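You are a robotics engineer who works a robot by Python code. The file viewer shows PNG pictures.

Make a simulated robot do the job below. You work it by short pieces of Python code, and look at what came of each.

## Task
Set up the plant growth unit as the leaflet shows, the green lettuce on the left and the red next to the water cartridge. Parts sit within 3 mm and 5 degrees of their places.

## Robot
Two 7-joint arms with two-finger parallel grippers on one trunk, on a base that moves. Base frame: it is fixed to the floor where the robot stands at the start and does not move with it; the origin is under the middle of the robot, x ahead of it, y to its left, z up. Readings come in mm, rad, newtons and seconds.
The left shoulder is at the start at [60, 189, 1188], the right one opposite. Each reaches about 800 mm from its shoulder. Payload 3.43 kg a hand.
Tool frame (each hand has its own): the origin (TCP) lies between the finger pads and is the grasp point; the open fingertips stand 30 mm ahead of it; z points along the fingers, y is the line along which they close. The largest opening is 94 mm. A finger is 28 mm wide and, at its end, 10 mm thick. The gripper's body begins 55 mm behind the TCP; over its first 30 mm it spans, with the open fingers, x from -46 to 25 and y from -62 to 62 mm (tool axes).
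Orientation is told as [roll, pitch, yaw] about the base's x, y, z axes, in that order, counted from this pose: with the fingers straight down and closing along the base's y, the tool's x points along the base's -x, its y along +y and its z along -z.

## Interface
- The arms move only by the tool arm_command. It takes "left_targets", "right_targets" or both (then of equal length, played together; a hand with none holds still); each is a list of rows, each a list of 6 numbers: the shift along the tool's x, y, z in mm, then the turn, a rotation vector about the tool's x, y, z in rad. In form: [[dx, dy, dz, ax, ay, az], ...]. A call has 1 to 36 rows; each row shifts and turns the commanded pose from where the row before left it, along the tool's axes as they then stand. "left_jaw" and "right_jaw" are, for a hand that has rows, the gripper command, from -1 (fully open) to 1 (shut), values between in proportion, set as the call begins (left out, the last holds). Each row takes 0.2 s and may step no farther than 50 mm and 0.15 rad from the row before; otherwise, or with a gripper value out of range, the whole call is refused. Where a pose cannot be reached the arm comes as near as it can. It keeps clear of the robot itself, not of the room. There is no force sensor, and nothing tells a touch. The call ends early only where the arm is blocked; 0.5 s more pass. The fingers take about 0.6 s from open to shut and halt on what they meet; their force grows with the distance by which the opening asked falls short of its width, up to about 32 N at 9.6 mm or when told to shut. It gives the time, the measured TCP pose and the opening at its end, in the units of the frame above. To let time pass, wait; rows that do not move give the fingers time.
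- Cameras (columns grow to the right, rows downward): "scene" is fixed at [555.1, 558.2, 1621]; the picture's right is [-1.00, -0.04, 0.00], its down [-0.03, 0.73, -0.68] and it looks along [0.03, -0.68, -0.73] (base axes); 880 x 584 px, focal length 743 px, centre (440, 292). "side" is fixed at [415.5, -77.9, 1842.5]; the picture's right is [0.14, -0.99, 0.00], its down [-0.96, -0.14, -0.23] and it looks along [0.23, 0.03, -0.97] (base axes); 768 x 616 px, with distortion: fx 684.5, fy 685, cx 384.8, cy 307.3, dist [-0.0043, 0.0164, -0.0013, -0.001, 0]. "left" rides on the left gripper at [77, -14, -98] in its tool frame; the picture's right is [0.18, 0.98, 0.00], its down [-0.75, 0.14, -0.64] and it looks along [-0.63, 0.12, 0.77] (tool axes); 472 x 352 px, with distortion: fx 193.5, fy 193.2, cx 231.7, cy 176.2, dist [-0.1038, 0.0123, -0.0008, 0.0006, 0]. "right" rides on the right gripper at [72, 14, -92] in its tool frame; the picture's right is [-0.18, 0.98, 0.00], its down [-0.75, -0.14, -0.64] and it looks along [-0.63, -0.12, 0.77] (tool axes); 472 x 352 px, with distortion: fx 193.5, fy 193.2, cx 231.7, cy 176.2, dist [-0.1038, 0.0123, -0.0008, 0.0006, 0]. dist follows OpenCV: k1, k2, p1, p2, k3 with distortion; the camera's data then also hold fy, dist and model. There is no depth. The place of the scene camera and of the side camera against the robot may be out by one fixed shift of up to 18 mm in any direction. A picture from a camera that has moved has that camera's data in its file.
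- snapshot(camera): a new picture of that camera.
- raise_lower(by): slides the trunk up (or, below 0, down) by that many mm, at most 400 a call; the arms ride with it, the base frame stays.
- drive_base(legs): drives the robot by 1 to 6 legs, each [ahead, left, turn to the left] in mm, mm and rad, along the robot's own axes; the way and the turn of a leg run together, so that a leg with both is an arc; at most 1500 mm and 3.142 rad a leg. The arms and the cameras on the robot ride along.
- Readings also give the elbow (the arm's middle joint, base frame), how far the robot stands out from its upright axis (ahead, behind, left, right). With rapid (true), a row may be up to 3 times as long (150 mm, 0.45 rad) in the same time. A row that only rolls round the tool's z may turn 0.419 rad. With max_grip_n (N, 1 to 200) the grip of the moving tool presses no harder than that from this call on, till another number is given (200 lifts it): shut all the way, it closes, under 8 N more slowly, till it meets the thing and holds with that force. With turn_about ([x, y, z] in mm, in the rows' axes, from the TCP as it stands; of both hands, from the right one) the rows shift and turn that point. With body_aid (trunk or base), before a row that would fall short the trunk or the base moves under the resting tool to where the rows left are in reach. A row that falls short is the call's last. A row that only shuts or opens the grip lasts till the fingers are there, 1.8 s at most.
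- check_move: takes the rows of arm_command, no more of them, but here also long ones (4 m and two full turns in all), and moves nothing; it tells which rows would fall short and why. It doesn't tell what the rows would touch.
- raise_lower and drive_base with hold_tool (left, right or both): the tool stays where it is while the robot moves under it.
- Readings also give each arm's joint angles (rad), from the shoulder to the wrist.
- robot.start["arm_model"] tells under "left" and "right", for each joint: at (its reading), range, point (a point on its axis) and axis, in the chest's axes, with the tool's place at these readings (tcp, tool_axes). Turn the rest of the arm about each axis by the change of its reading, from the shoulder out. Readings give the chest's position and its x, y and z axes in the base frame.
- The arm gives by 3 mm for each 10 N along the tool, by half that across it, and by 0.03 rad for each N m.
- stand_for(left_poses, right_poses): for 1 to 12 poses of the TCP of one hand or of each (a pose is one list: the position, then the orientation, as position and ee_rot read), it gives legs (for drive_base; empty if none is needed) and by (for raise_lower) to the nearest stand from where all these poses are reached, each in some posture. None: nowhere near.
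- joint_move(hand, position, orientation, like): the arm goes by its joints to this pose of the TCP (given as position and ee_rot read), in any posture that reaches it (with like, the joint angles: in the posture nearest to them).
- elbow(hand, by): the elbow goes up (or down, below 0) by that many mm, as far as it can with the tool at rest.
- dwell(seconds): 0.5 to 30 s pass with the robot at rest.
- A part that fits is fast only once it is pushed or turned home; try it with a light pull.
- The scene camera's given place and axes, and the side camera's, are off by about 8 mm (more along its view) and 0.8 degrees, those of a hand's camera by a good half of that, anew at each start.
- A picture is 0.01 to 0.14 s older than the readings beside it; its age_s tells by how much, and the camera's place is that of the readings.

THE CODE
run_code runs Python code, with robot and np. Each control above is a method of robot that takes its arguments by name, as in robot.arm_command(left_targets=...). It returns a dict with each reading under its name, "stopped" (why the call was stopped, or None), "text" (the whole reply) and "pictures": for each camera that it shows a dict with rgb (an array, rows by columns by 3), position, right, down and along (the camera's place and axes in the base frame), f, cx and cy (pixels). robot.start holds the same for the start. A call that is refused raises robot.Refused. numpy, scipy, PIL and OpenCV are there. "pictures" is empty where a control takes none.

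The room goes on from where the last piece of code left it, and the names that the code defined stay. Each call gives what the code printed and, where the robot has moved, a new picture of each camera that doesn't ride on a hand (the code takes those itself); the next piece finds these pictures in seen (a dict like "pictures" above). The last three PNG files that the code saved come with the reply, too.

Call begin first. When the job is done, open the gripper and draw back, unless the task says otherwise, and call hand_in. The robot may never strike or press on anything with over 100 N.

Request:
begin()

```text
The code runs in /workdir/runs/start0.
t: 0.0
left_position: [379.4, 162.2, 1162.9]
left_ee_rot: [-0.001, -0.001, 0.0]
left_gripper_width: 94.0
left_joint angles: [-0.08, 0.07, 0.152, 1.967, 0.0, 0.951, 0.08]
left_elbow: [139.6, 181.8, 1494.0]
right_position: [310.7, -158.3, 1116.2]
right_ee_rot: [-0.001, 0.0, 0.0]
right_gripper_width: 94.1
right_joint angles: [-0.122, -0.162, 0.38, 2.168, 0.0, 0.754, 0.124]
right_elbow: [102.0, -182.3, 1492.4]
trunk travel left (down, up): [-760.0, 230.0]
robot x, y, heading: [-0.8, -0.7, 0.0]
stands out: [426.0, 230.0, 259.0, 263.0]
chest position: [-0.4, -0.7, 1190.8]
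chest axes: [[1.0, 0.0001, -0.0001], [-0.0001, 1.0, 0.0006], [0.0001, -0.0006, 1.0]]
at 0 s; pictures: scene, side
```

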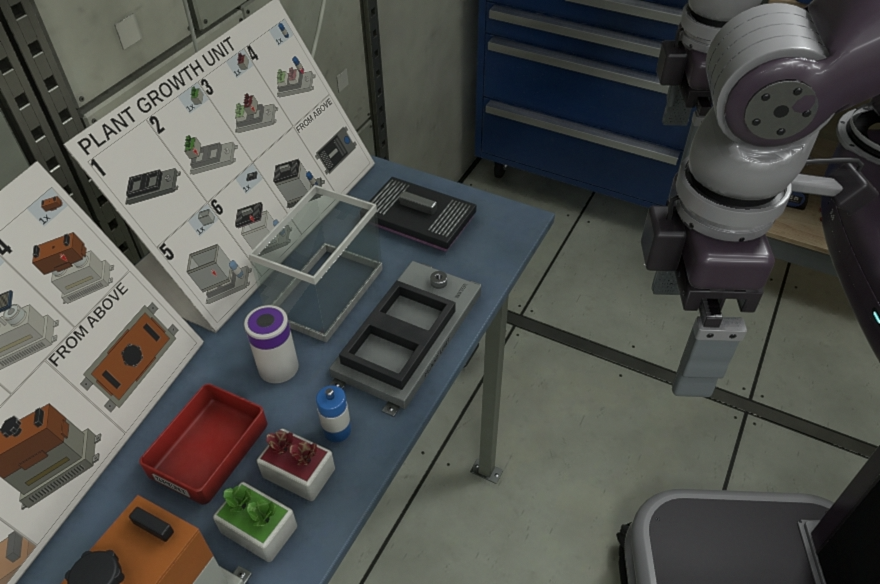

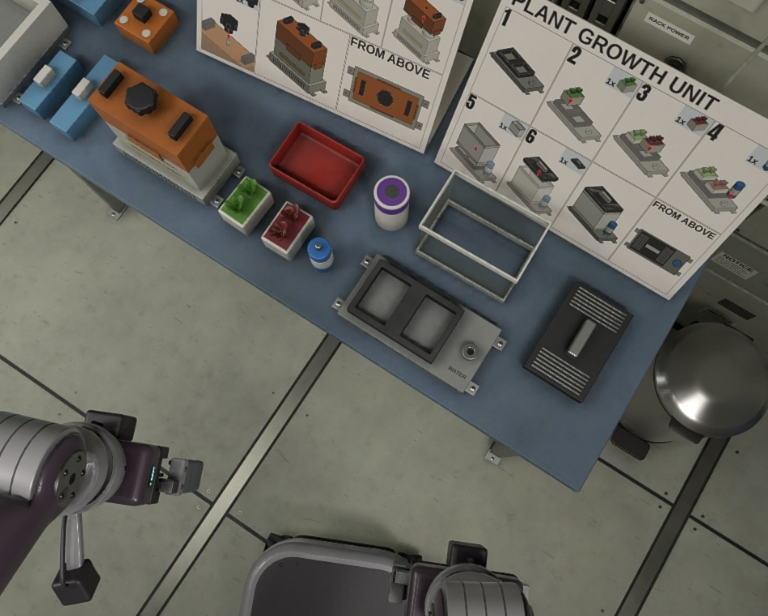

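```python
from PIL import Image
import cv2, os
print(robot.start.keys())
P=robot.start['pictures']
for k,v in P.items():
    print(k,{a:(b if a!='rgb' else b.shape) for a,b in v.items()})
print(robot.start['arm_model'])
def crop(rgb,x0,y0,x1,y1,s,name):
    im=Image.fromarray(rgb).crop((x0,y0,x1,y1)).resize((int((x1-x0)*s),int((y1-y0)*s)),Image.BICUBIC); im.save(name)
crop(P['scene']['rgb'],60,0,400,340,3.2,'a.png')
crop(P['side']['rgb'],430,0,768,310,3.2,'b.png')
crop(P['side']['rgb'],200,140,660,420,3,'c.png')
```

```text
dict_keys(['stopped', 'text', 't', 'left_position', 'left_ee_rot', 'left_gripper_width', 'left_joint angles', 'left_elbow', 'right_position', 'right_ee_rot', 'right_gripper_width', 'right_joint angles', 'right_elbow', 'trunk travel left (down, up)', 'robot x, y, heading', 'stands out', 'chest position', 'chest axes', 'pictures', 'arm_model'])
scene {'position': array([ 555.1,  558.2, 1621. ]), 'right': array([-0.999 , -0.0449,  0.    ]), 'down': array([-0.033 ,  0.7332, -0.6792]), 'along': array([ 0.0305, -0.6786, -0.7339]), 'f': 743.1, 'cx': 440.0, 'cy': 292.0, 'age_s': 0.082, 'rgb': (584, 880, 3)}
right {'position': array([ 240.5, -143.3, 1209.4]), 'right': array([0.1847, 0.9828, 0.0012]), 'down': array([ 0.7529, -0.1423,  0.6425]), 'along': array([ 0.6316, -0.1178, -0.7663]), 'f': 193.5, 'cx': 231.7, 'cy': 176.2, 'fy': 193.2, 'dist': array([-0.1038,  0.0123, -0.0008,  0.0006,  0.    ]), 'model': 'radial', 'age_s': 0.025, 'rgb': (352, 472, 3)}
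left {'position': array([ 301.8,  149. , 1261.7]), 'right': array([-1.838e-01,  9.829e-01,  6.000e-04]), 'down': array([0.7526, 0.1403, 0.6433]), 'along': array([ 0.6323,  0.1187, -0.7655]), 'f': 193.5, 'cx': 231.7, 'cy': 176.2, 'fy': 193.2, 'dist': array([-0.1038,  0.0123, -0.0008,  0.0006,  0.    ]), 'model': 'radial', 'age_s': 0.019, 'rgb': (352, 472, 3)}
side {'position': array([ 415.5,  -77.9, 1842.5]), 'right': array([ 0.1414, -0.99  ,  0.    ]), 'down': array([-0.9633, -0.1376, -0.2305]), 'along': array([ 0.2282,  0.0326, -0.9731]), 'f': 684.5, 'cx': 384.8, 'cy': 307.3, 'fy': 685.0, 'dist': array([-0.0043,  0.0164, -0.0013, -0.001 ,  0.    ]), 'model': 'radial', 'age_s': 0.07, 'rgb': (616, 768, 3)}
{'left': {'at': [-0.08063, 0.07016, 0.15184, 1.96786, 0.0007, 0.95103, 0.08011], 'range': [[-2.25147, 2.25147], [-0.31416, 2.70526], [-0.45379, 1.65806], [0.03491, 2.56563], [-2.86234, 2.86234], [-2.00713, 0.95993], [-3.00197, 3.00197]], 'point': [[59.9, 189.5, -103.8], [59.9, 189.5, -3.8], [71.0, 188.7, 154.6], [139.5, 183.3, 301.8], [229.9, 175.9, 279.8], [379.2, 163.8, 173.1], [379.2, 163.7, 103.1]], 'axis': [[-0.0001, 0.0006, 1.0], [0.0806, 0.9967, -0.0006], [0.0806, 0.9967, -0.0006], [0.0806, 0.9967, -0.0006], [-0.8118, 0.0659, 0.5802], [0.0802, 0.9968, -0.0011], [-0.0008, 0.0012, 1.0]], 'slides': [False, False, False, False, False, False, False], 'tcp': [379.3, 163.6, -31.9], 'tool_axes': [[-1.0, 0.0002, -0.0008], [0.0002, 1.0, -0.0012], [0.0008, -0.0012, -1.0]]}, 'right': {'at': [-0.12287, -0.16162, 0.38118, 2.16752, -0.00017, 0.75451, 0.12305], 'range': [[-2.25147, 2.25147], [-0.31416, 2.70526], [-0.45379, 1.65806], [0.03491, 2.56563], [-2.86234, 2.86234], [-2.00713, 0.95993], [-3.00197, 3.00197]], 'point': [[59.9, -188.2, -103.6], [59.9, -188.1, -3.6], [34.5, -191.2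, 153.1], [102.4, -182.7, 300.5], [186.3, -172.4, 261.2], [311.4, -157.0, 127.2], [311.4, -157.1, 57.2]], 'axis': [[0.0001, -0.0006, -1.0], [-0.1225, 0.9925, -0.0006], [-0.1225, 0.9925, -0.0006], [-0.1225, 0.9925, -0.0006], [0.6799, 0.0835, -0.7285], [-0.1227, 0.9924, -0.0008], [0.0002, -0.0007, -1.0]], 'slides': [False, False, False, False, False, False, False], 'tcp': [311.4, -157.2, -77.8], 'tool_axes': [[-1.0, 0.0001, -0.0002], [0.0001, 1.0, -0.0007], [0.0002, -0.0007, -1.0]]}}
at 0 s; pictures: a.png, b.png, c.png
```

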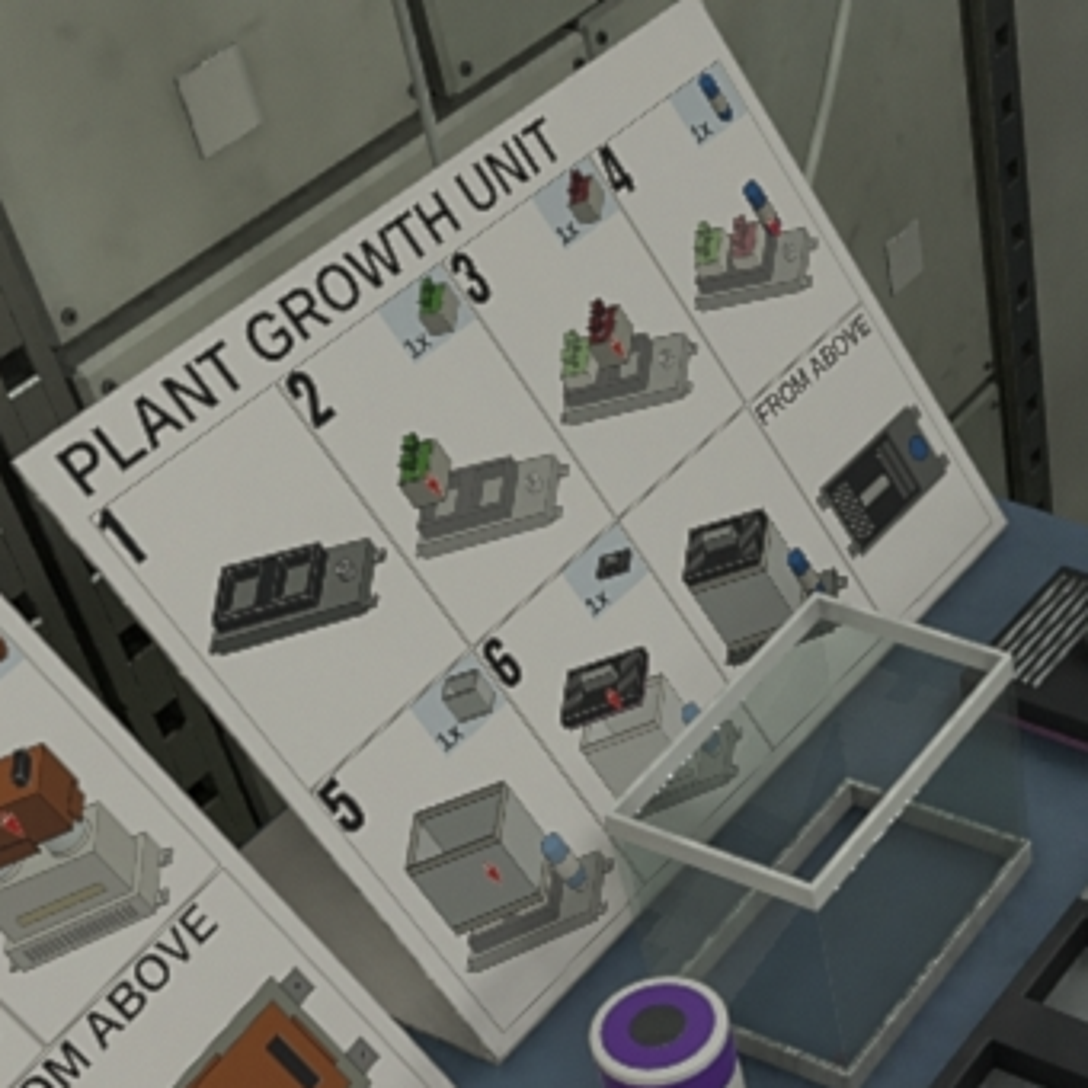

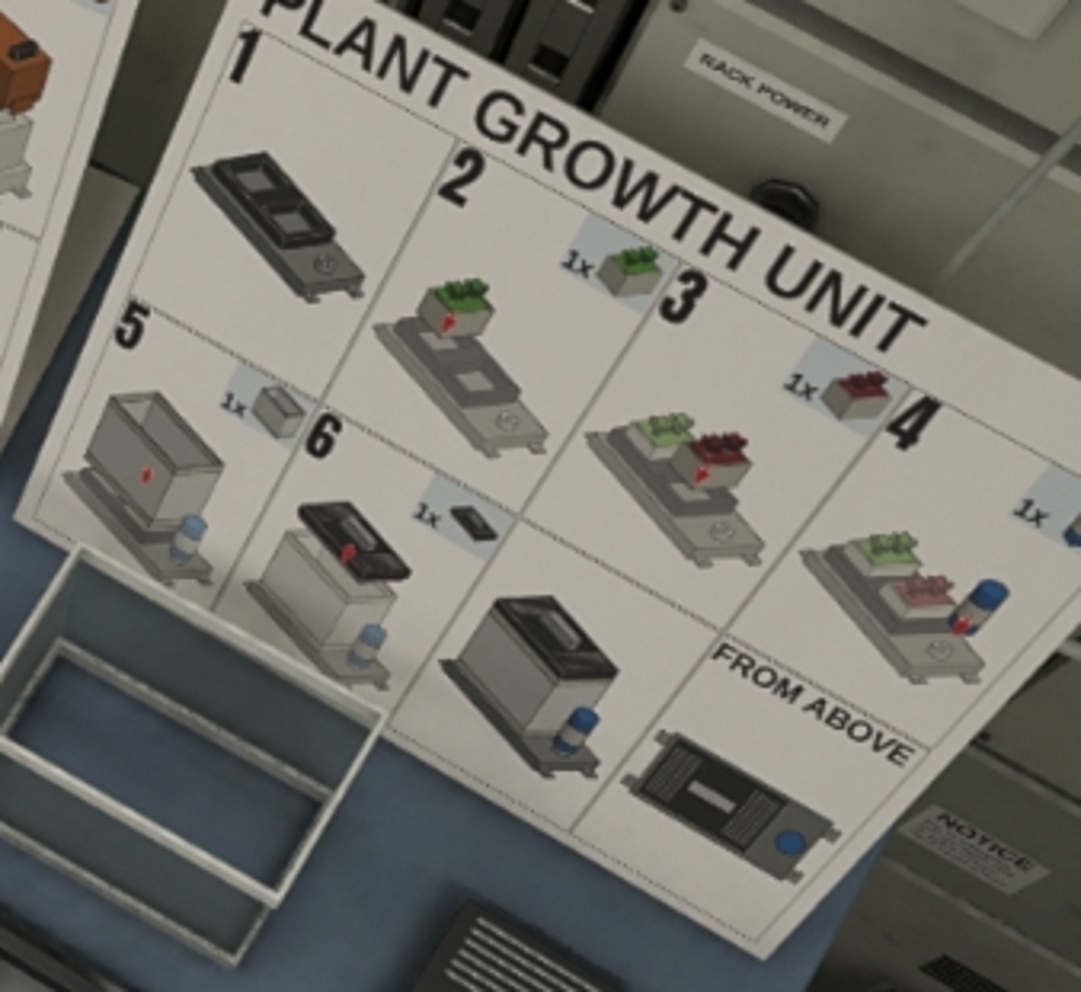

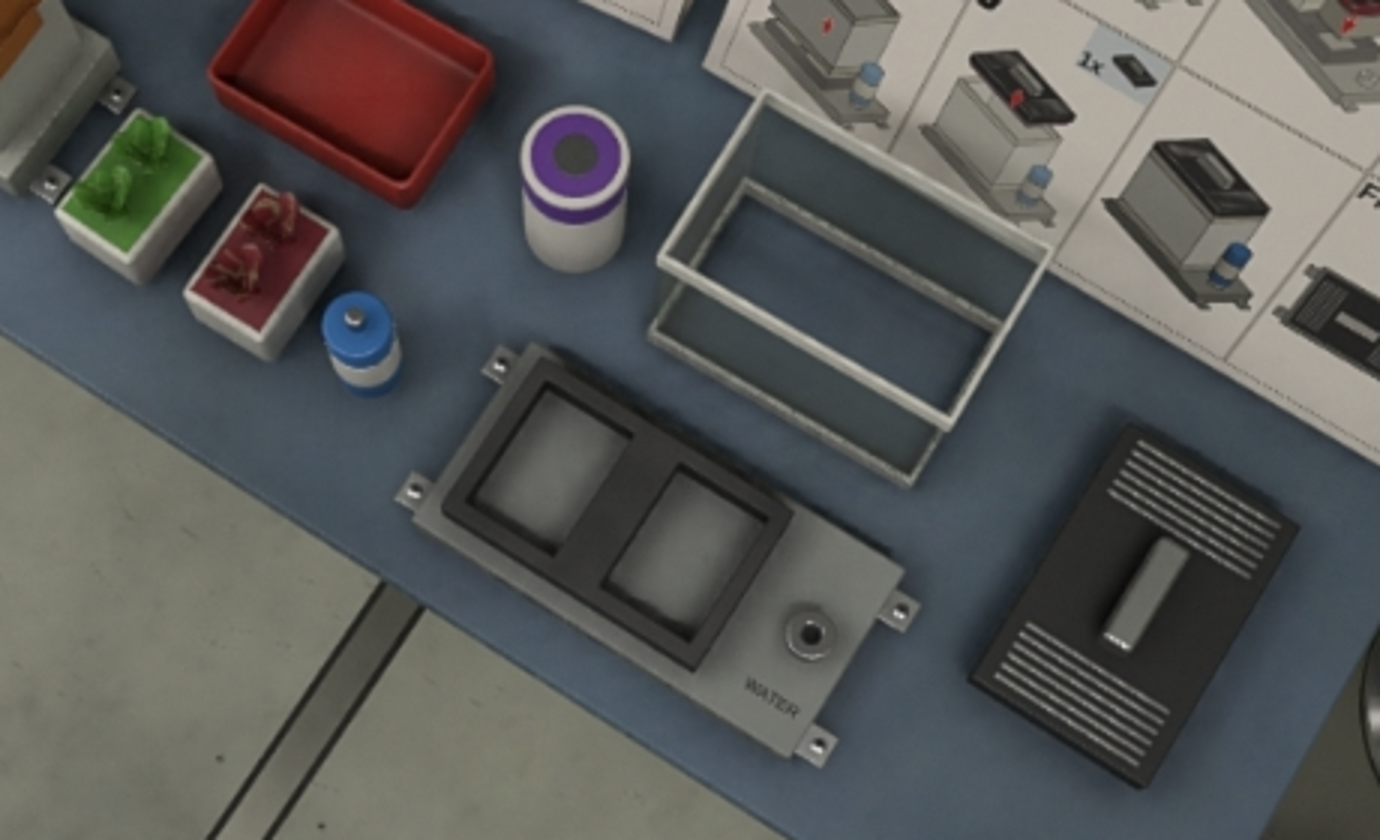

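```python
from scipy.spatial.transform import Rotation as Rot
np.set_printoptions(precision=3,suppress=True,linewidth=160)
def Kd(c):
    K=np.array([[c['f'],0,c['cx']],[0,c.get('fy',c['f']),c['cy']],[0,0,1.]])
    return K,np.array(c.get('dist',np.zeros(5)),float)
def Rc(c):
    R=np.array([c['right'],c['down'],c['along']],float).T
    u,s,vt=np.linalg.svd(R); return u@vt
def ray(c,u,v):
    K,d=Kd(c)
    p=cv2.undistortPointsIter(np.array([[[u,v]]],float),K,d,None,None,(3,60,1e-9))[0,0]
    r=Rc(c)@np.array([p[0],p[1],1.]); return np.array(c['position'],float),r/np.linalg.norm(r)
def proj(c,X):
    X=np.atleast_2d(np.array(X,float)); K,d=Kd(c)
    Y=(X-c['position'])@Rc(c)
    return cv2.projectPoints(Y,np.zeros(3),np.zeros(3),K,d)[0][:,0]
def onz(c,u,v,z):
    o,r=ray(c,u,v); return o+r*(z-o[2])/r[2]
def tri(*obs):
    A=np.zeros((3,3));b=np.zeros(3);rs=[]
    for c,u,v in obs:
        o,r=ray(c,u,v); M=np.eye(3)-np.outer(r,r); A+=M;b+=M@o; rs.append((o,M))
    X=np.linalg.solve(A,b); return X,[round(float(np.linalg.norm(M@(X-o))),1) for o,M in rs]
S0=P['scene'];D0=P['side']
crop(S0['rgb'],200,160,560,570,3,'a.png')
Image.fromarray(np.hstack([P['left']['rgb'],P['right']['rgb']])).resize((1888,704),Image.BICUBIC).save('b.png')
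for n,a,b in [('port',(438.5,276),(470,350.5)),('nozzle',(331,390),(318,245)),('purple',(267,320),(392,191)),('tablecorner',(554,214),(579,491)),('cover1',(315,187),(549,222)),('cover2',(376,205),(516,283)),('cover3',(313,283),(420,227)),('cover4',(250,256),(454,171))]:
    print(n,tri((S0,*a),(D0,*b)))
```

```text
port (array([ 594.572, -175.747,  862.213]), [4.5, 4.5])
nozzle (array([707.452,  60.987, 910.792]), [3.4, 3.4])
purple (array([799.607, -32.839, 921.654]), [3.3, 3.3])
tablecorner (array([ 418.464, -356.733,  827.438]), [6.5, 6.5])
cover1 (array([ 771.385, -254.261,  953.454]), [3.5, 3.5])
cover2 (array([ 679.882, -217.902,  954.017]), [2.1, 2.1])
cover3 (array([745.853, -79.845, 940.564]), [1.6, 1.6])
cover4 (array([ 832.465, -116.513,  948.478]), [1.4, 1.4])
at 0 s; pictures: a.png, b.png
```

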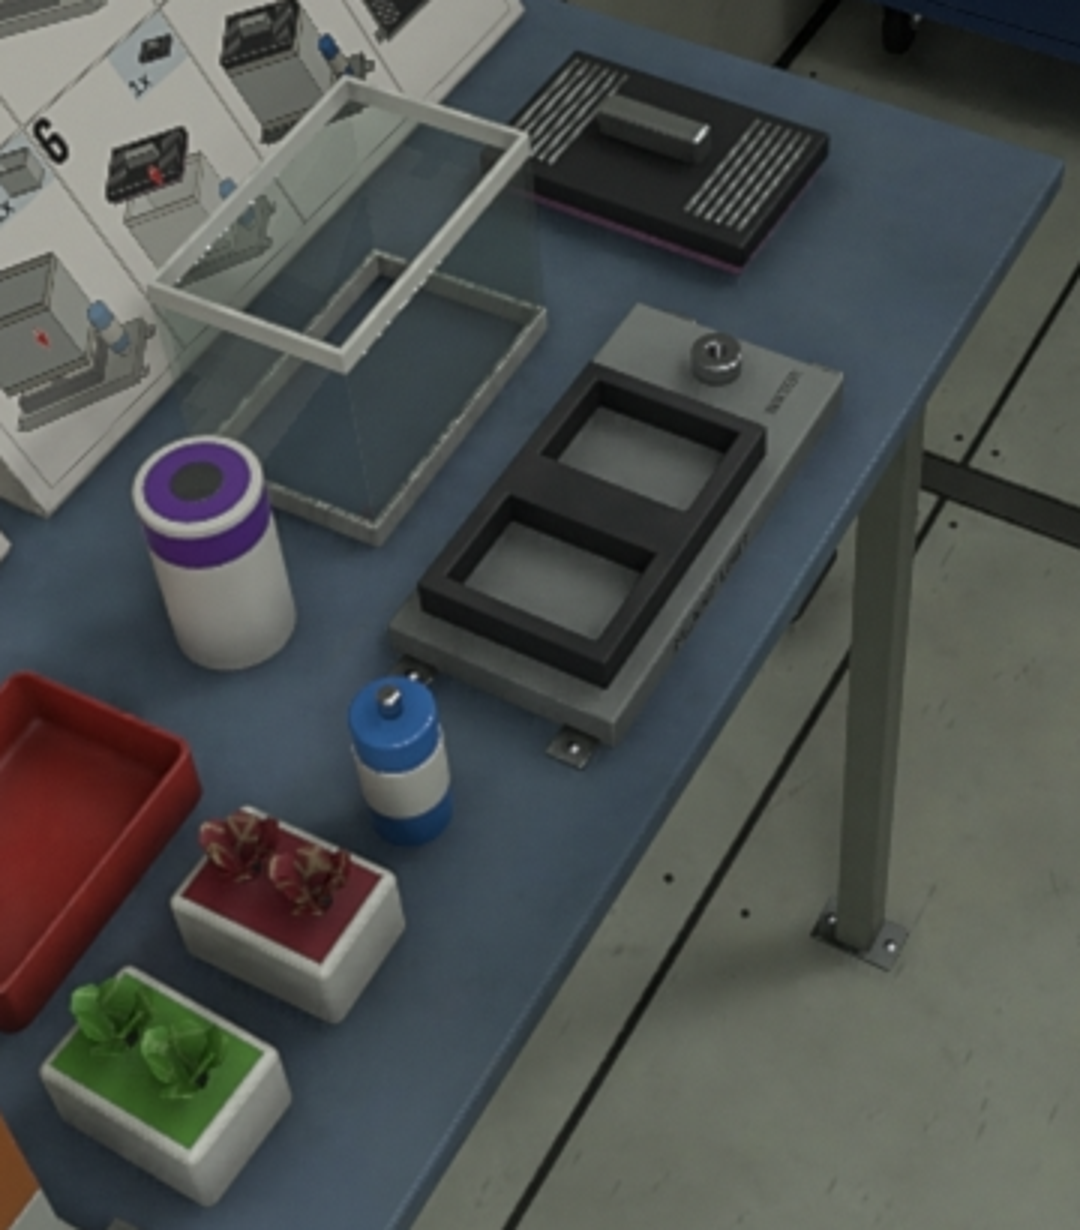

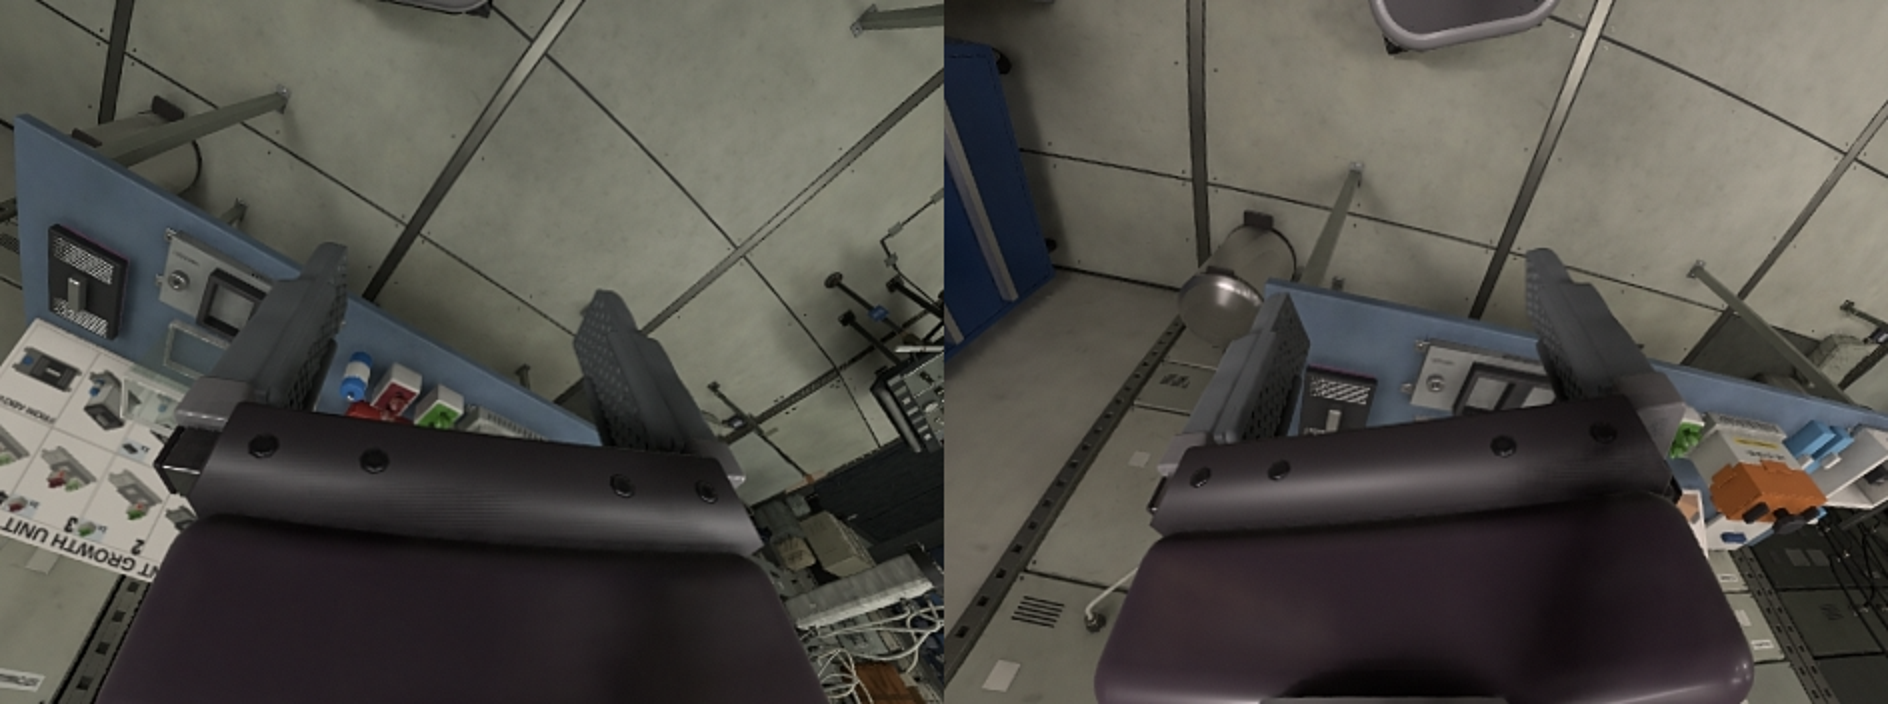

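```python
a=onz(D0,0,125,830);b=onz(D0,579,491,830);print(a,b,np.degrees(np.arctan2(-(a-b)[0],(a-b)[1])))
a=onz(S0,325,583,830);b=onz(S0,554,214,830);print(a,b,np.degrees(np.arctan2(-(a-b)[0],(a-b)[1])))
def sc(u,v): return (200+u/3-.5+.5/3*0,160+v/3-.5)
def sd(u,v): return (200+u/3-.5,140+v/3-.5)
pts={'tray_FL':((607,660),(441,505)),'tray_BL':((420,585),(547,357)),'tray_BR':((594,364),(792,508)),'tray_FR':((766,428),(697,662)),
'base_FL':((612,722),(413,515)),'base_BL':((390,628),(532,343)),'base_BR':((640,303),(905,570)),'base_FR':((843,372),(792,755)),
'port':((716,349),(810,634)),'noz':((390,695),(354,316)),
'gFL':((199,1158),(55,212)),'gBL':((42,1073),(139,108)),'gBR':((128,967),(216,160)),'gFR':((279,1050),(131,263)),
'rFL':((328,975),(183,292)),'rBL':((172,902),(262,184)),'rBR':((248,806),(341,232)),'rFR':((394,876),(263,344)),
'lidFL':((745,247),(968,680)),'lidFR':((829,133),(1140,787)),'lidBR':((578,52),(1300,527)),
'cBR':((347,80),(1051,245)),'cFR':((530,135),(949,422)),'cFL':((343,357),(658,258)),'cBL':((150,283),(763,89)),'cFLb':((376,545),(648,338)),'cFRb':((546,325),(910,487))}
th=np.radians(-23.5)
Rt=Rot.from_euler('z',th).as_matrix()
for n,(a,b) in pts.items():
    X,e=tri((S0,*sc(*a)),(D0,*sd(*b))); print(n,X.round(1),(Rt.T@X).round(1),e)
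```

```text
[864.221 614.59  830.   ] [ 424.76  -357.512  830.   ] -24.326406841545335
[691.311 254.042 830.   ] [ 412.689 -351.918  830.   ] -24.693072407859717
tray_FL [631.3  10.7 867.3] [574.7 261.5 867.3] [4.1, 4.1]
tray_BL [715.3 -29.6 861.4] [667.8 258.1 861.4] [3.8, 3.8]
tray_BR [ 652.3 -158.6  868.1] [661.5 114.6 868.1] [5.6, 5.6]
tray_FR [ 570.8 -122.2  867.6] [572.2 115.5 867.6] [5.6, 5.6]
base_FL [629.1  25.8 844.6] [566.6 274.6 844.6] [4.4, 4.4]
base_BL [728.3 -20.2 842.1] [676.  271.9 842.1] [3.1, 3.1]
base_BR [ 634.7 -219.3  848.5] [669.5  52.  848.5] [4.7, 4.7]
base_FR [ 535.3 -174.   851.5] [560.3  53.9 851.5] [5.3, 5.3]
port [ 594.4 -175.1  863. ] [615.   76.4 863. ] [3.9, 3.9]
noz [708.7  61.9 909.4] [625.2 339.3 909.4] [2.8, 2.8]
gFL [757.4 228.4 860.5] [603.5 511.5 860.5] [2.7, 2.7]
gBL [821.5 197.8 857. ] [674.5 508.9 857. ] [2.0, 2.0]
gBR [799.7 153.6 855.8] [672.1 459.7 855.8] [1.7, 1.7]
gFR [736.8 185.6 858.7] [601.6 464.  858.7] [2.5, 2.5]
rFL [723.8 156.2 861.6] [601.5 431.8 861.6] [3.1, 3.1]
rBL [788.3 127.2 859.4] [672.2 431.  859.4] [2.1, 2.1]
rBR [767.8  83.1 859.6] [670.9 382.4 859.6] [2.7, 2.7]
rFR [704.5 112.  859.2] [601.3 383.7 859.2] [2.0, 2.0]
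lidFL [ 583.9 -254.2  855.2] [636.9  -0.3 855.2] [4.3, 4.3]
lidFR [ 543.4 -339.9  858.2] [633.9 -95.  858.2] [4.6, 4.6]
lidBR [ 682.5 -410.   851.9] [ 789.4 -103.8  851.9] [5.2, 5.2]
cBR [ 771.6 -255.   954.7] [809.3  73.9 954.7] [4.1, 4.1]
cFR [ 681.1 -216.5  956.8] [710.9  73.  956.8] [3.9, 3.9]
cFL [743.5 -77.9 951.1] [712.9 225.  951.1] [2.0, 2.0]
cBL [ 832.4 -115.7  953.4] [809.5 225.8 953.4] [1.8, 1.8]
cFLb [744.7 -78.4 826.5] [714.2 225.1 826.5] [2.8, 2.8]
cFRb [ 682.1 -220.1  830.1] [713.3  70.2 830.1] [4.6, 4.6]
at 0 s; pictures: none, as the robot has not moved
```

```python
print(onz(D0,330,540,250),onz(D0,330,540,350))
th=np.radians(-24.4)
Rt=Rot.from_euler('z',th).as_matrix()
def W(p): return Rt@np.array(p,float)
def T(p): return (np.array(p,float)@Rt)
R0=np.diag([-1.,1,-1])
st=dict(robot.start)
def upd(r):
    global st
    st.update({k:v for k,v in r.items() if k!='pictures'})
    if r.get('stopped'): print('STOPPED:',r['stopped'])
    return r
def pose(h):
    return np.array(st[h+'_position'],float), Rot.from_euler('xyz',st[h+'_ee_rot']).as_matrix()@R0
def RT(roll=0,pitch=0,yaw=0):
    return Rt@Rot.from_euler('xyz',[roll,pitch,yaw],degrees=True).as_matrix()@R0
def show(h):
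    p,R=pose(h); e=Rot.from_matrix(Rt.T@R@R0.T).as_euler('xyz',degrees=True)
    print(h,'T',T(p).round(1),'rpy',e.round(2),'w',st[h+'_gripper_width'],'q',np.round(st[h+'_joint angles'],2),'t',st['t'])
r=upd(robot.drive_base(legs=[[0,0,th],[170,240,0]]))
print(r['text']); show('left');show('right')
```

```text
[247.62  20.54 250.  ] [258.161  14.358 350.   ]
t: 3.9
left_position: [667.3, 141.0, 1162.9]
left_ee_rot: [0.0, -0.002, -0.42]
left_gripper_width: 94.0
left_joint angles: [-0.08, 0.068, 0.152, 1.97, 0.0, 0.949, 0.08]
left_elbow: [453.4, 260.4, 1491.8]
right_position: [474.9, -123.2, 1117.8]
right_ee_rot: [0.001, 0.002, -0.418]
right_gripper_width: 94.1
right_joint angles: [-0.124, -0.164, 0.38, 2.169, 0.0, 0.754, 0.124]
right_elbow: [273.8, -60.2, 1490.2]
trunk travel left (down, up): [-760.0, 230.0]
robot x, y, heading: [253.7, 148.5, -0.42]
stands out: [427.0, 257.0, 267.0, 263.0]
chest position: [255.6, 146.8, 1191.8]
chest axes: [[0.9133, -0.4073, -0.0015], [0.4073, 0.9133, 0.0012], [0.0009, -0.0017, 1.0]]
left T [ 549.5  404.1 1162.9] rpy [-0.   -0.11  0.34] w 94.0 q [-0.08  0.07  0.15  1.97  0.    0.95  0.08] t 3.9
right T [ 483.4   84.  1117.8] rpy [0.06 0.11 0.45] w 94.1 q [-0.12 -0.16  0.38  2.17  0.    0.75  0.12] t 3.9
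at 4 s; pictures: scene, side
```

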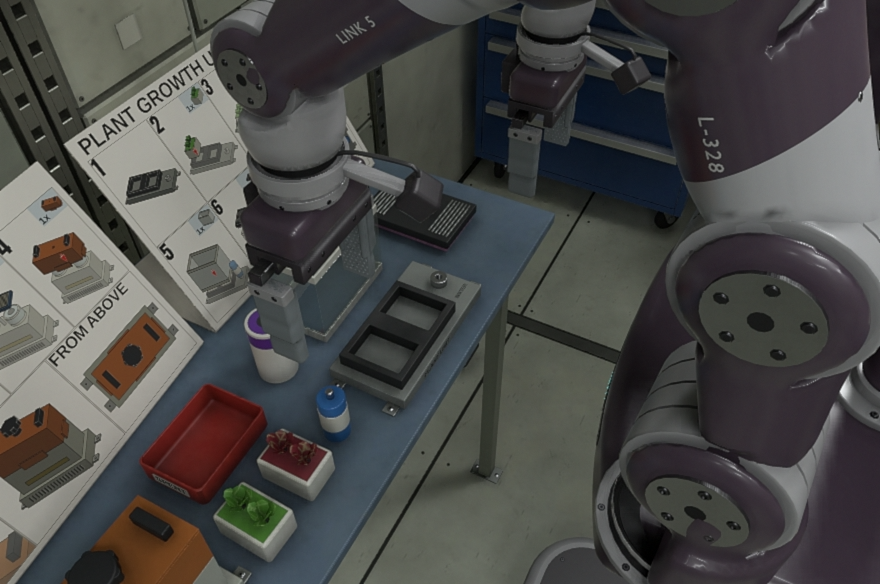

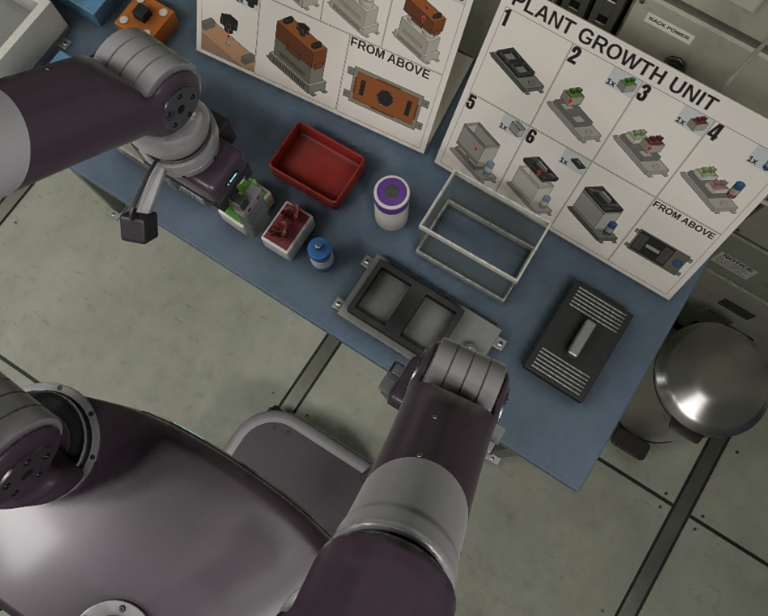

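```python
def rows_to(p0,R0_,p1,R1,step=30,astep=0.1,n=None):
    rv=Rot.from_matrix(R0_.T@R1).as_rotvec()
    if n is None: n=max(1,int(np.ceil(max(np.linalg.norm(p1-p0)/step,np.linalg.norm(rv)/astep))))
    rows=[];R=R0_.copy();d=(p1-p0)/n;dR=Rot.from_rotvec(rv/n).as_matrix()
    for i in range(n):
        rows.append([float(x) for x in list(R.T@d)+list(rv/n)]);R=R@dR
    return rows
def plan(h,wps,step=30,astep=0.1):
    p,R=pose(h);rows=[]
    for (pt,R1) in wps:
        p1=W(pt) if pt is not None else p; R1=R if R1 is None else R1
        rows+=rows_to(p,R,p1,R1,step,astep);p,R=p1,R1
    return rows
def go(h,pt=None,R=None,step=30,astep=0.1,jaw=None,wps=None,quiet=False,**kw):
    rows=plan(h,wps or [(pt,R)],step,astep)
    while rows:
        a={h+'_targets':rows[:36]};rows=rows[36:]
        if jaw is not None:a[h+'_jaw']=jaw
        r=upd(robot.arm_command(**a,**kw))
        if r.get('stopped'):break
    if not quiet:show(h)
    return r
def chk(h,wps):
    r=robot.check_move(**{h+'_targets':plan(h,wps,150,0.5)}); print(r['text']); return r
def jaw(h,v,n=4,**kw):
    r=upd(robot.arm_command(**{h+'_targets':[[0]*6]*n,h+'_jaw':v},**kw));show(h);return r
def wj(w): return 1-2*w/94
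shots={}
def snap(cam,name=None):
    r=upd(robot.snapshot(camera=cam));c=dict(r['pictures'][cam]);c['cam']=cam
    if cam in('left','right'): c['tool']=pose(cam)
    if name: shots[name]=c
    return c
def save(c,name,s=2.5,box=None):
    h,w=c['rgb'].shape[:2]; box=box or (0,0,w,h); crop(c['rgb'],*box,s,name)
chk('left',[((640,400,1050),RT())]);chk('right',[((640,90,1030),RT())])
go('left',(640,420,1050),RT());go('right',(640,100,1030),RT())
save(snap('left','L1'),'a.png',3);save(snap('right','R1'),'b.png',3)
```

```text
every row is in reach
every row is in reach
left T [ 638.   418.9 1050.7] rpy [0.11 0.06 0.34] w 94.0 q [-0.03  0.46  0.24  1.7   0.    0.74  0.03] t 5.5
right T [ 640.1  102.6 1029.5] rpy [-0.06  0.   -0.07] w 94.1 q [-0.12  0.44  0.38  1.61 -0.01  0.71  0.13] t 8.0
at 8 s; pictures: scene, side, a.png, b.png
```

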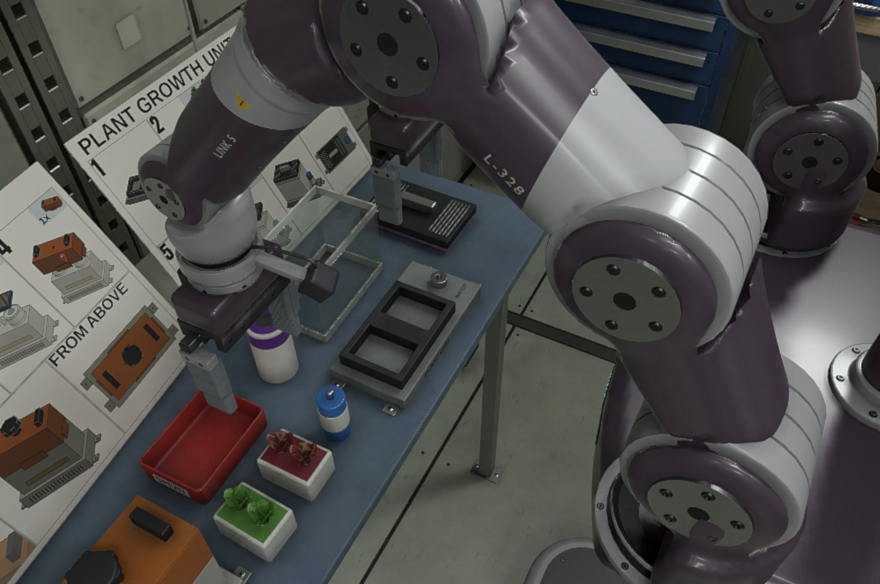

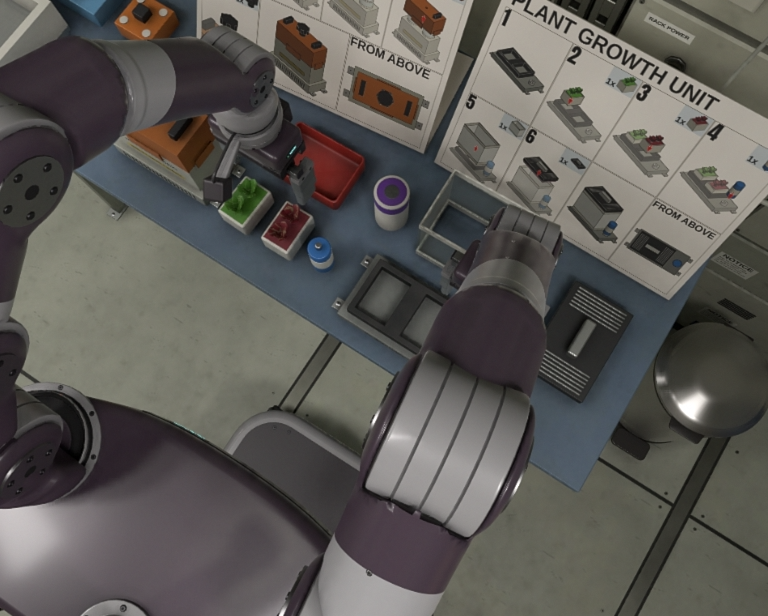

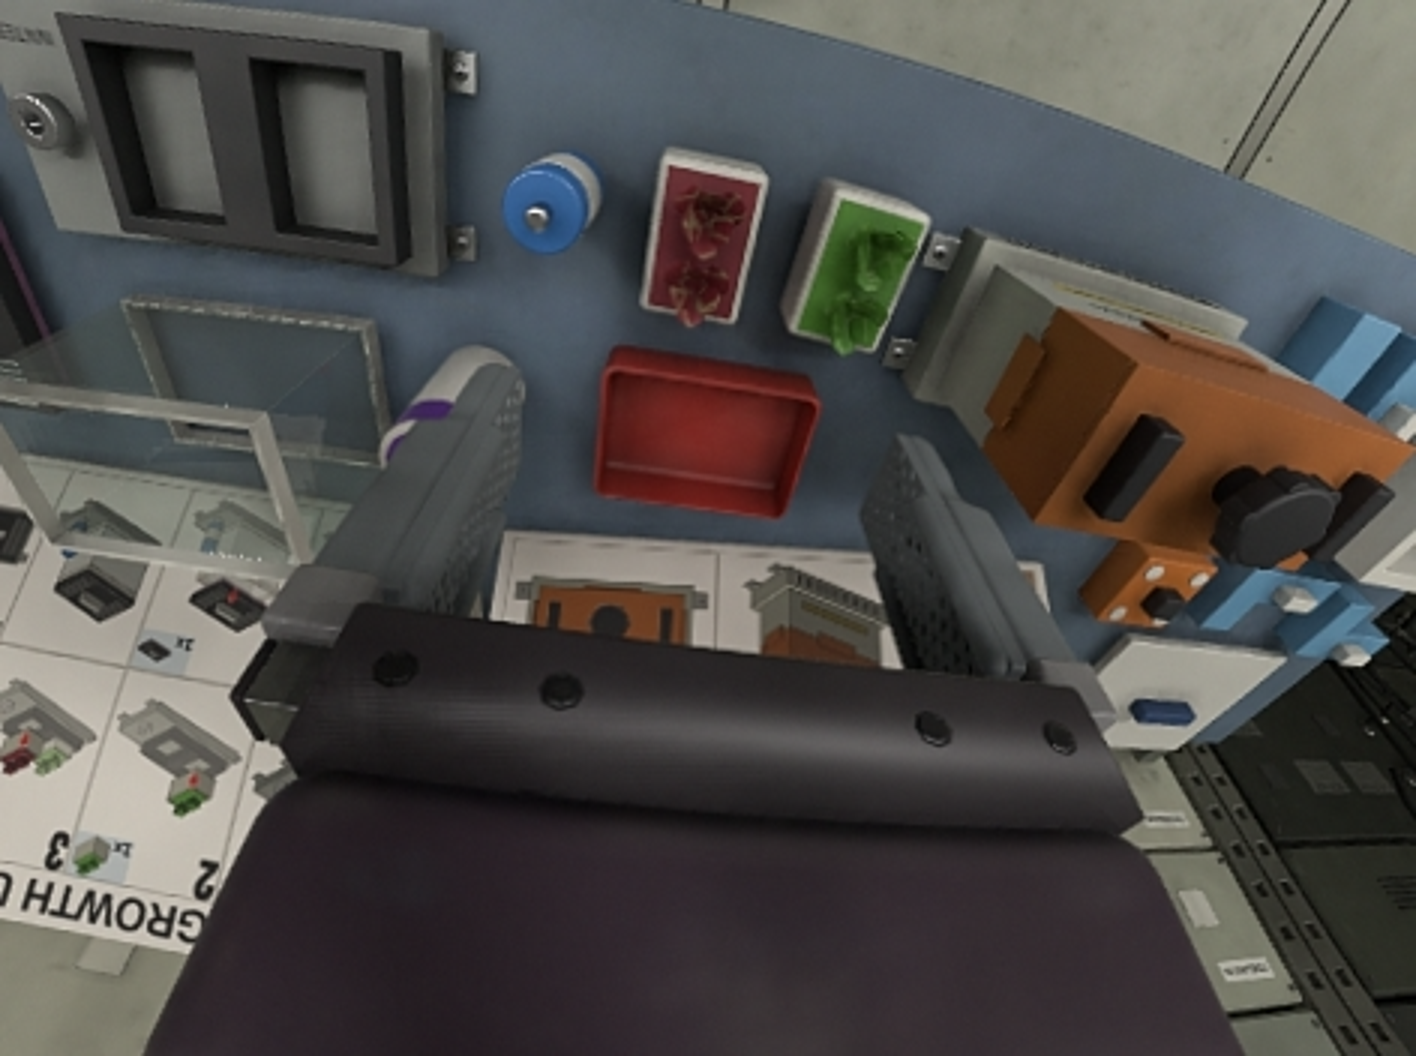

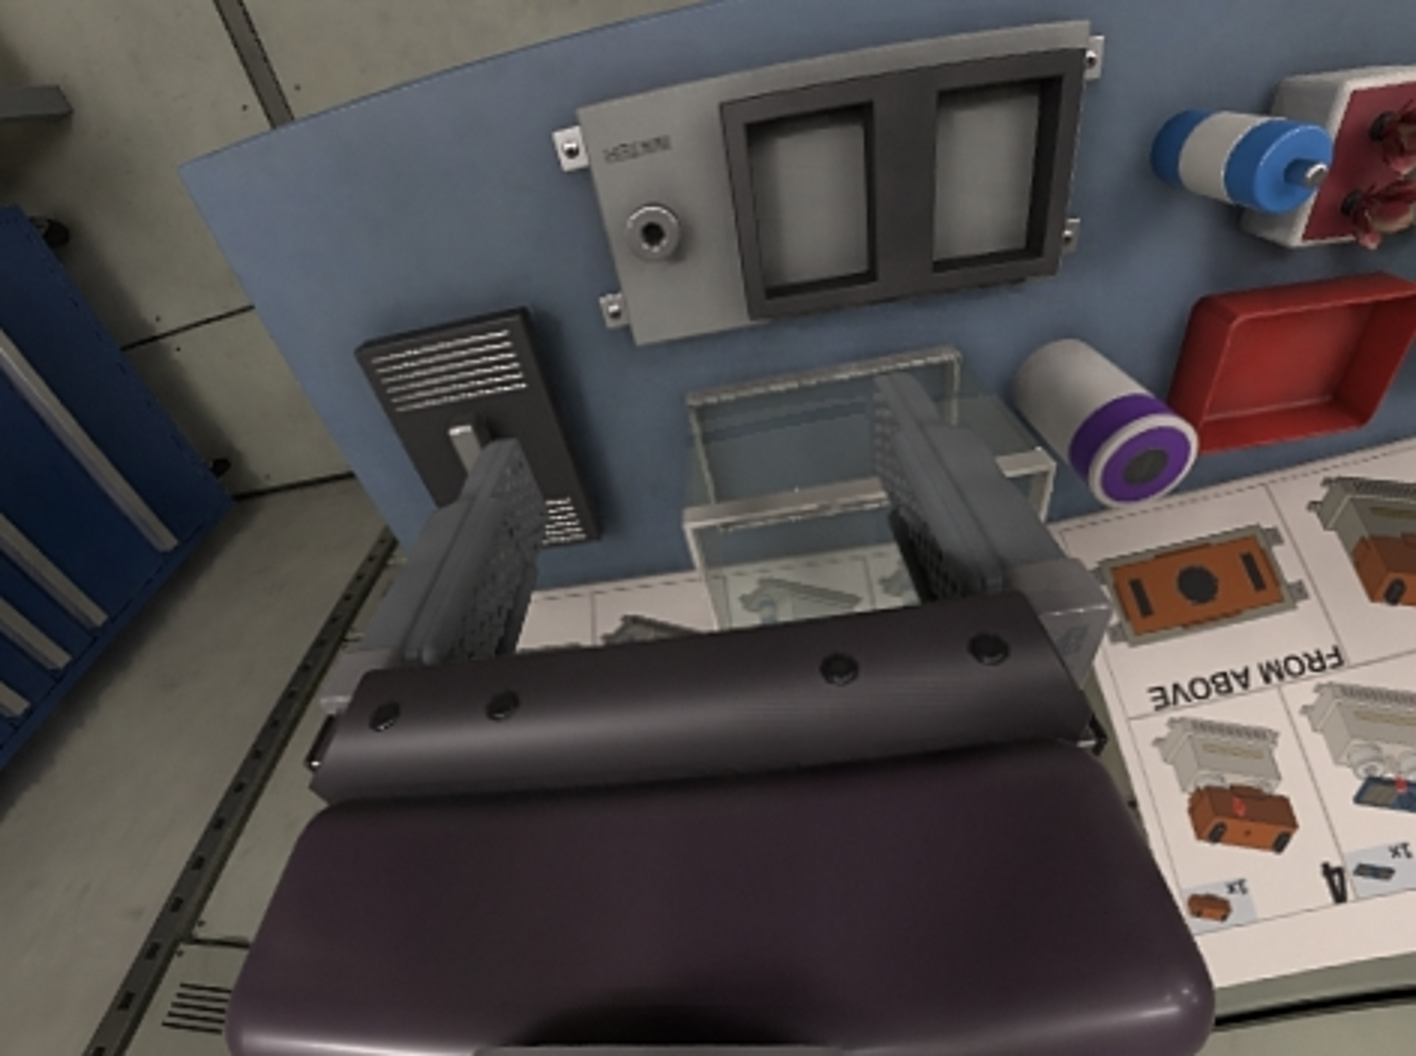

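```python
for n,a,b in [('lfBL',(216,331),(435,162)),('lfBR',(375,163),(668,298)),('lf1',(97,168),(506,17)),('lf4',(253,55),(714,132)),('lf3',(207,86),(644,92)),('orangeFR',(205,560),(184,168)),('orangeBR',(137,495),(208,113)),('orh',(152,520),(181,124))]:
    X,e=tri((S0,*a),(D0,*b));print(n,T(X).round(1),e)
chk('right',[((780,20,1080),RT(0,-30,0))])
chk('right',[((620,160,1020),RT(0,0,90))])
chk('right',[((620,160,1020),RT(0,0,-90))])
```

```text
lfBL [855.6 289.7 826.7] [3.0, 3.0]
lfBR [ 847.2 -127.   837.3] [6.7, 6.7]
lf1 [ 982.8  276.8 1054.9] [0.6, 0.6]
lf4 [ 976.8  -27.5 1056.3] [3.3, 3.3]
lf3 [ 978.7   72.8 1058.7] [2.2, 2.2]
orangeFR [612.5 575.9 919.5] [0.8, 0.8]
orangeBR [684.6 568.  974.5] [1.4, 1.4]
orh [647.9 583.6 985.6] [1.1, 1.1]
every row is in reach
every row is in reach
every row is in reach
at 8 s; pictures: scene, side
```

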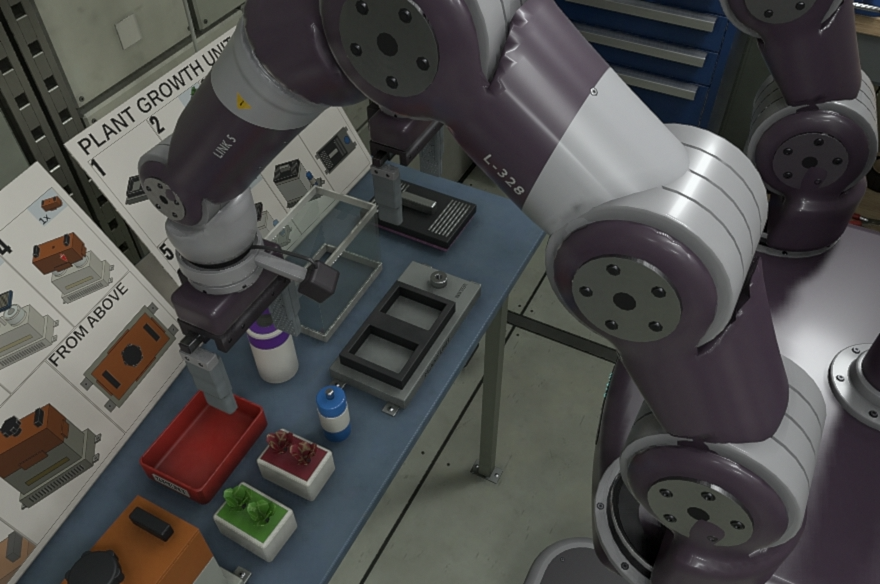

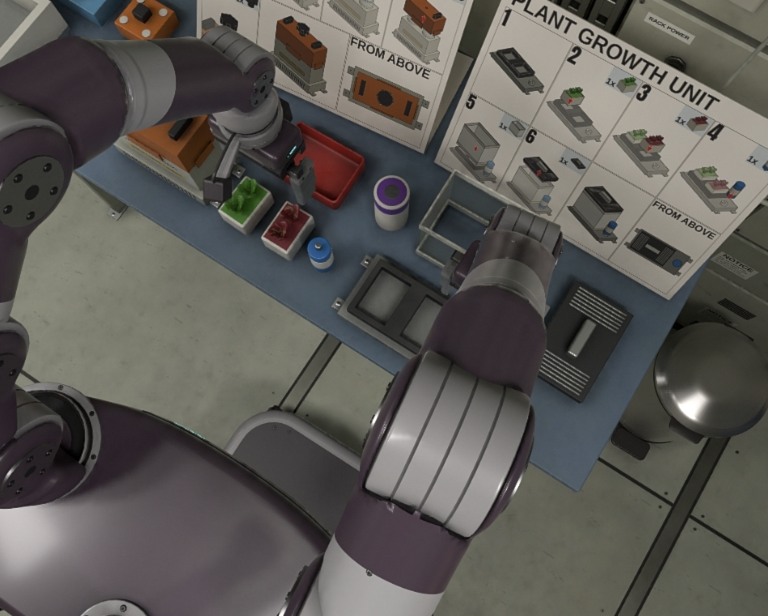

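```python
chk('right',[((700,-20,1100),RT(0,-25,0)),((860,-30,1080),RT(0,-40,0))])
go('right',wps=[((700,-20,1100),RT(0,-25,0)),((860,-30,1080),RT(0,-40,0))])
c=snap('right','Rleaf')
Image.fromarray(c['rgb'][:230]).rotate(180).resize((472*4,230*4),Image.LANCZOS).save('a.png')
```

```text
every row is in reach
right T [ 860.1  -29.7 1078. ] rpy [  0.06 -39.65  -0.01] w 94.1 q [ 0.17  0.71  0.32  1.14  0.36  0.3  -0.47] t 10.9
at 11 s; pictures: scene, side, a.png
```

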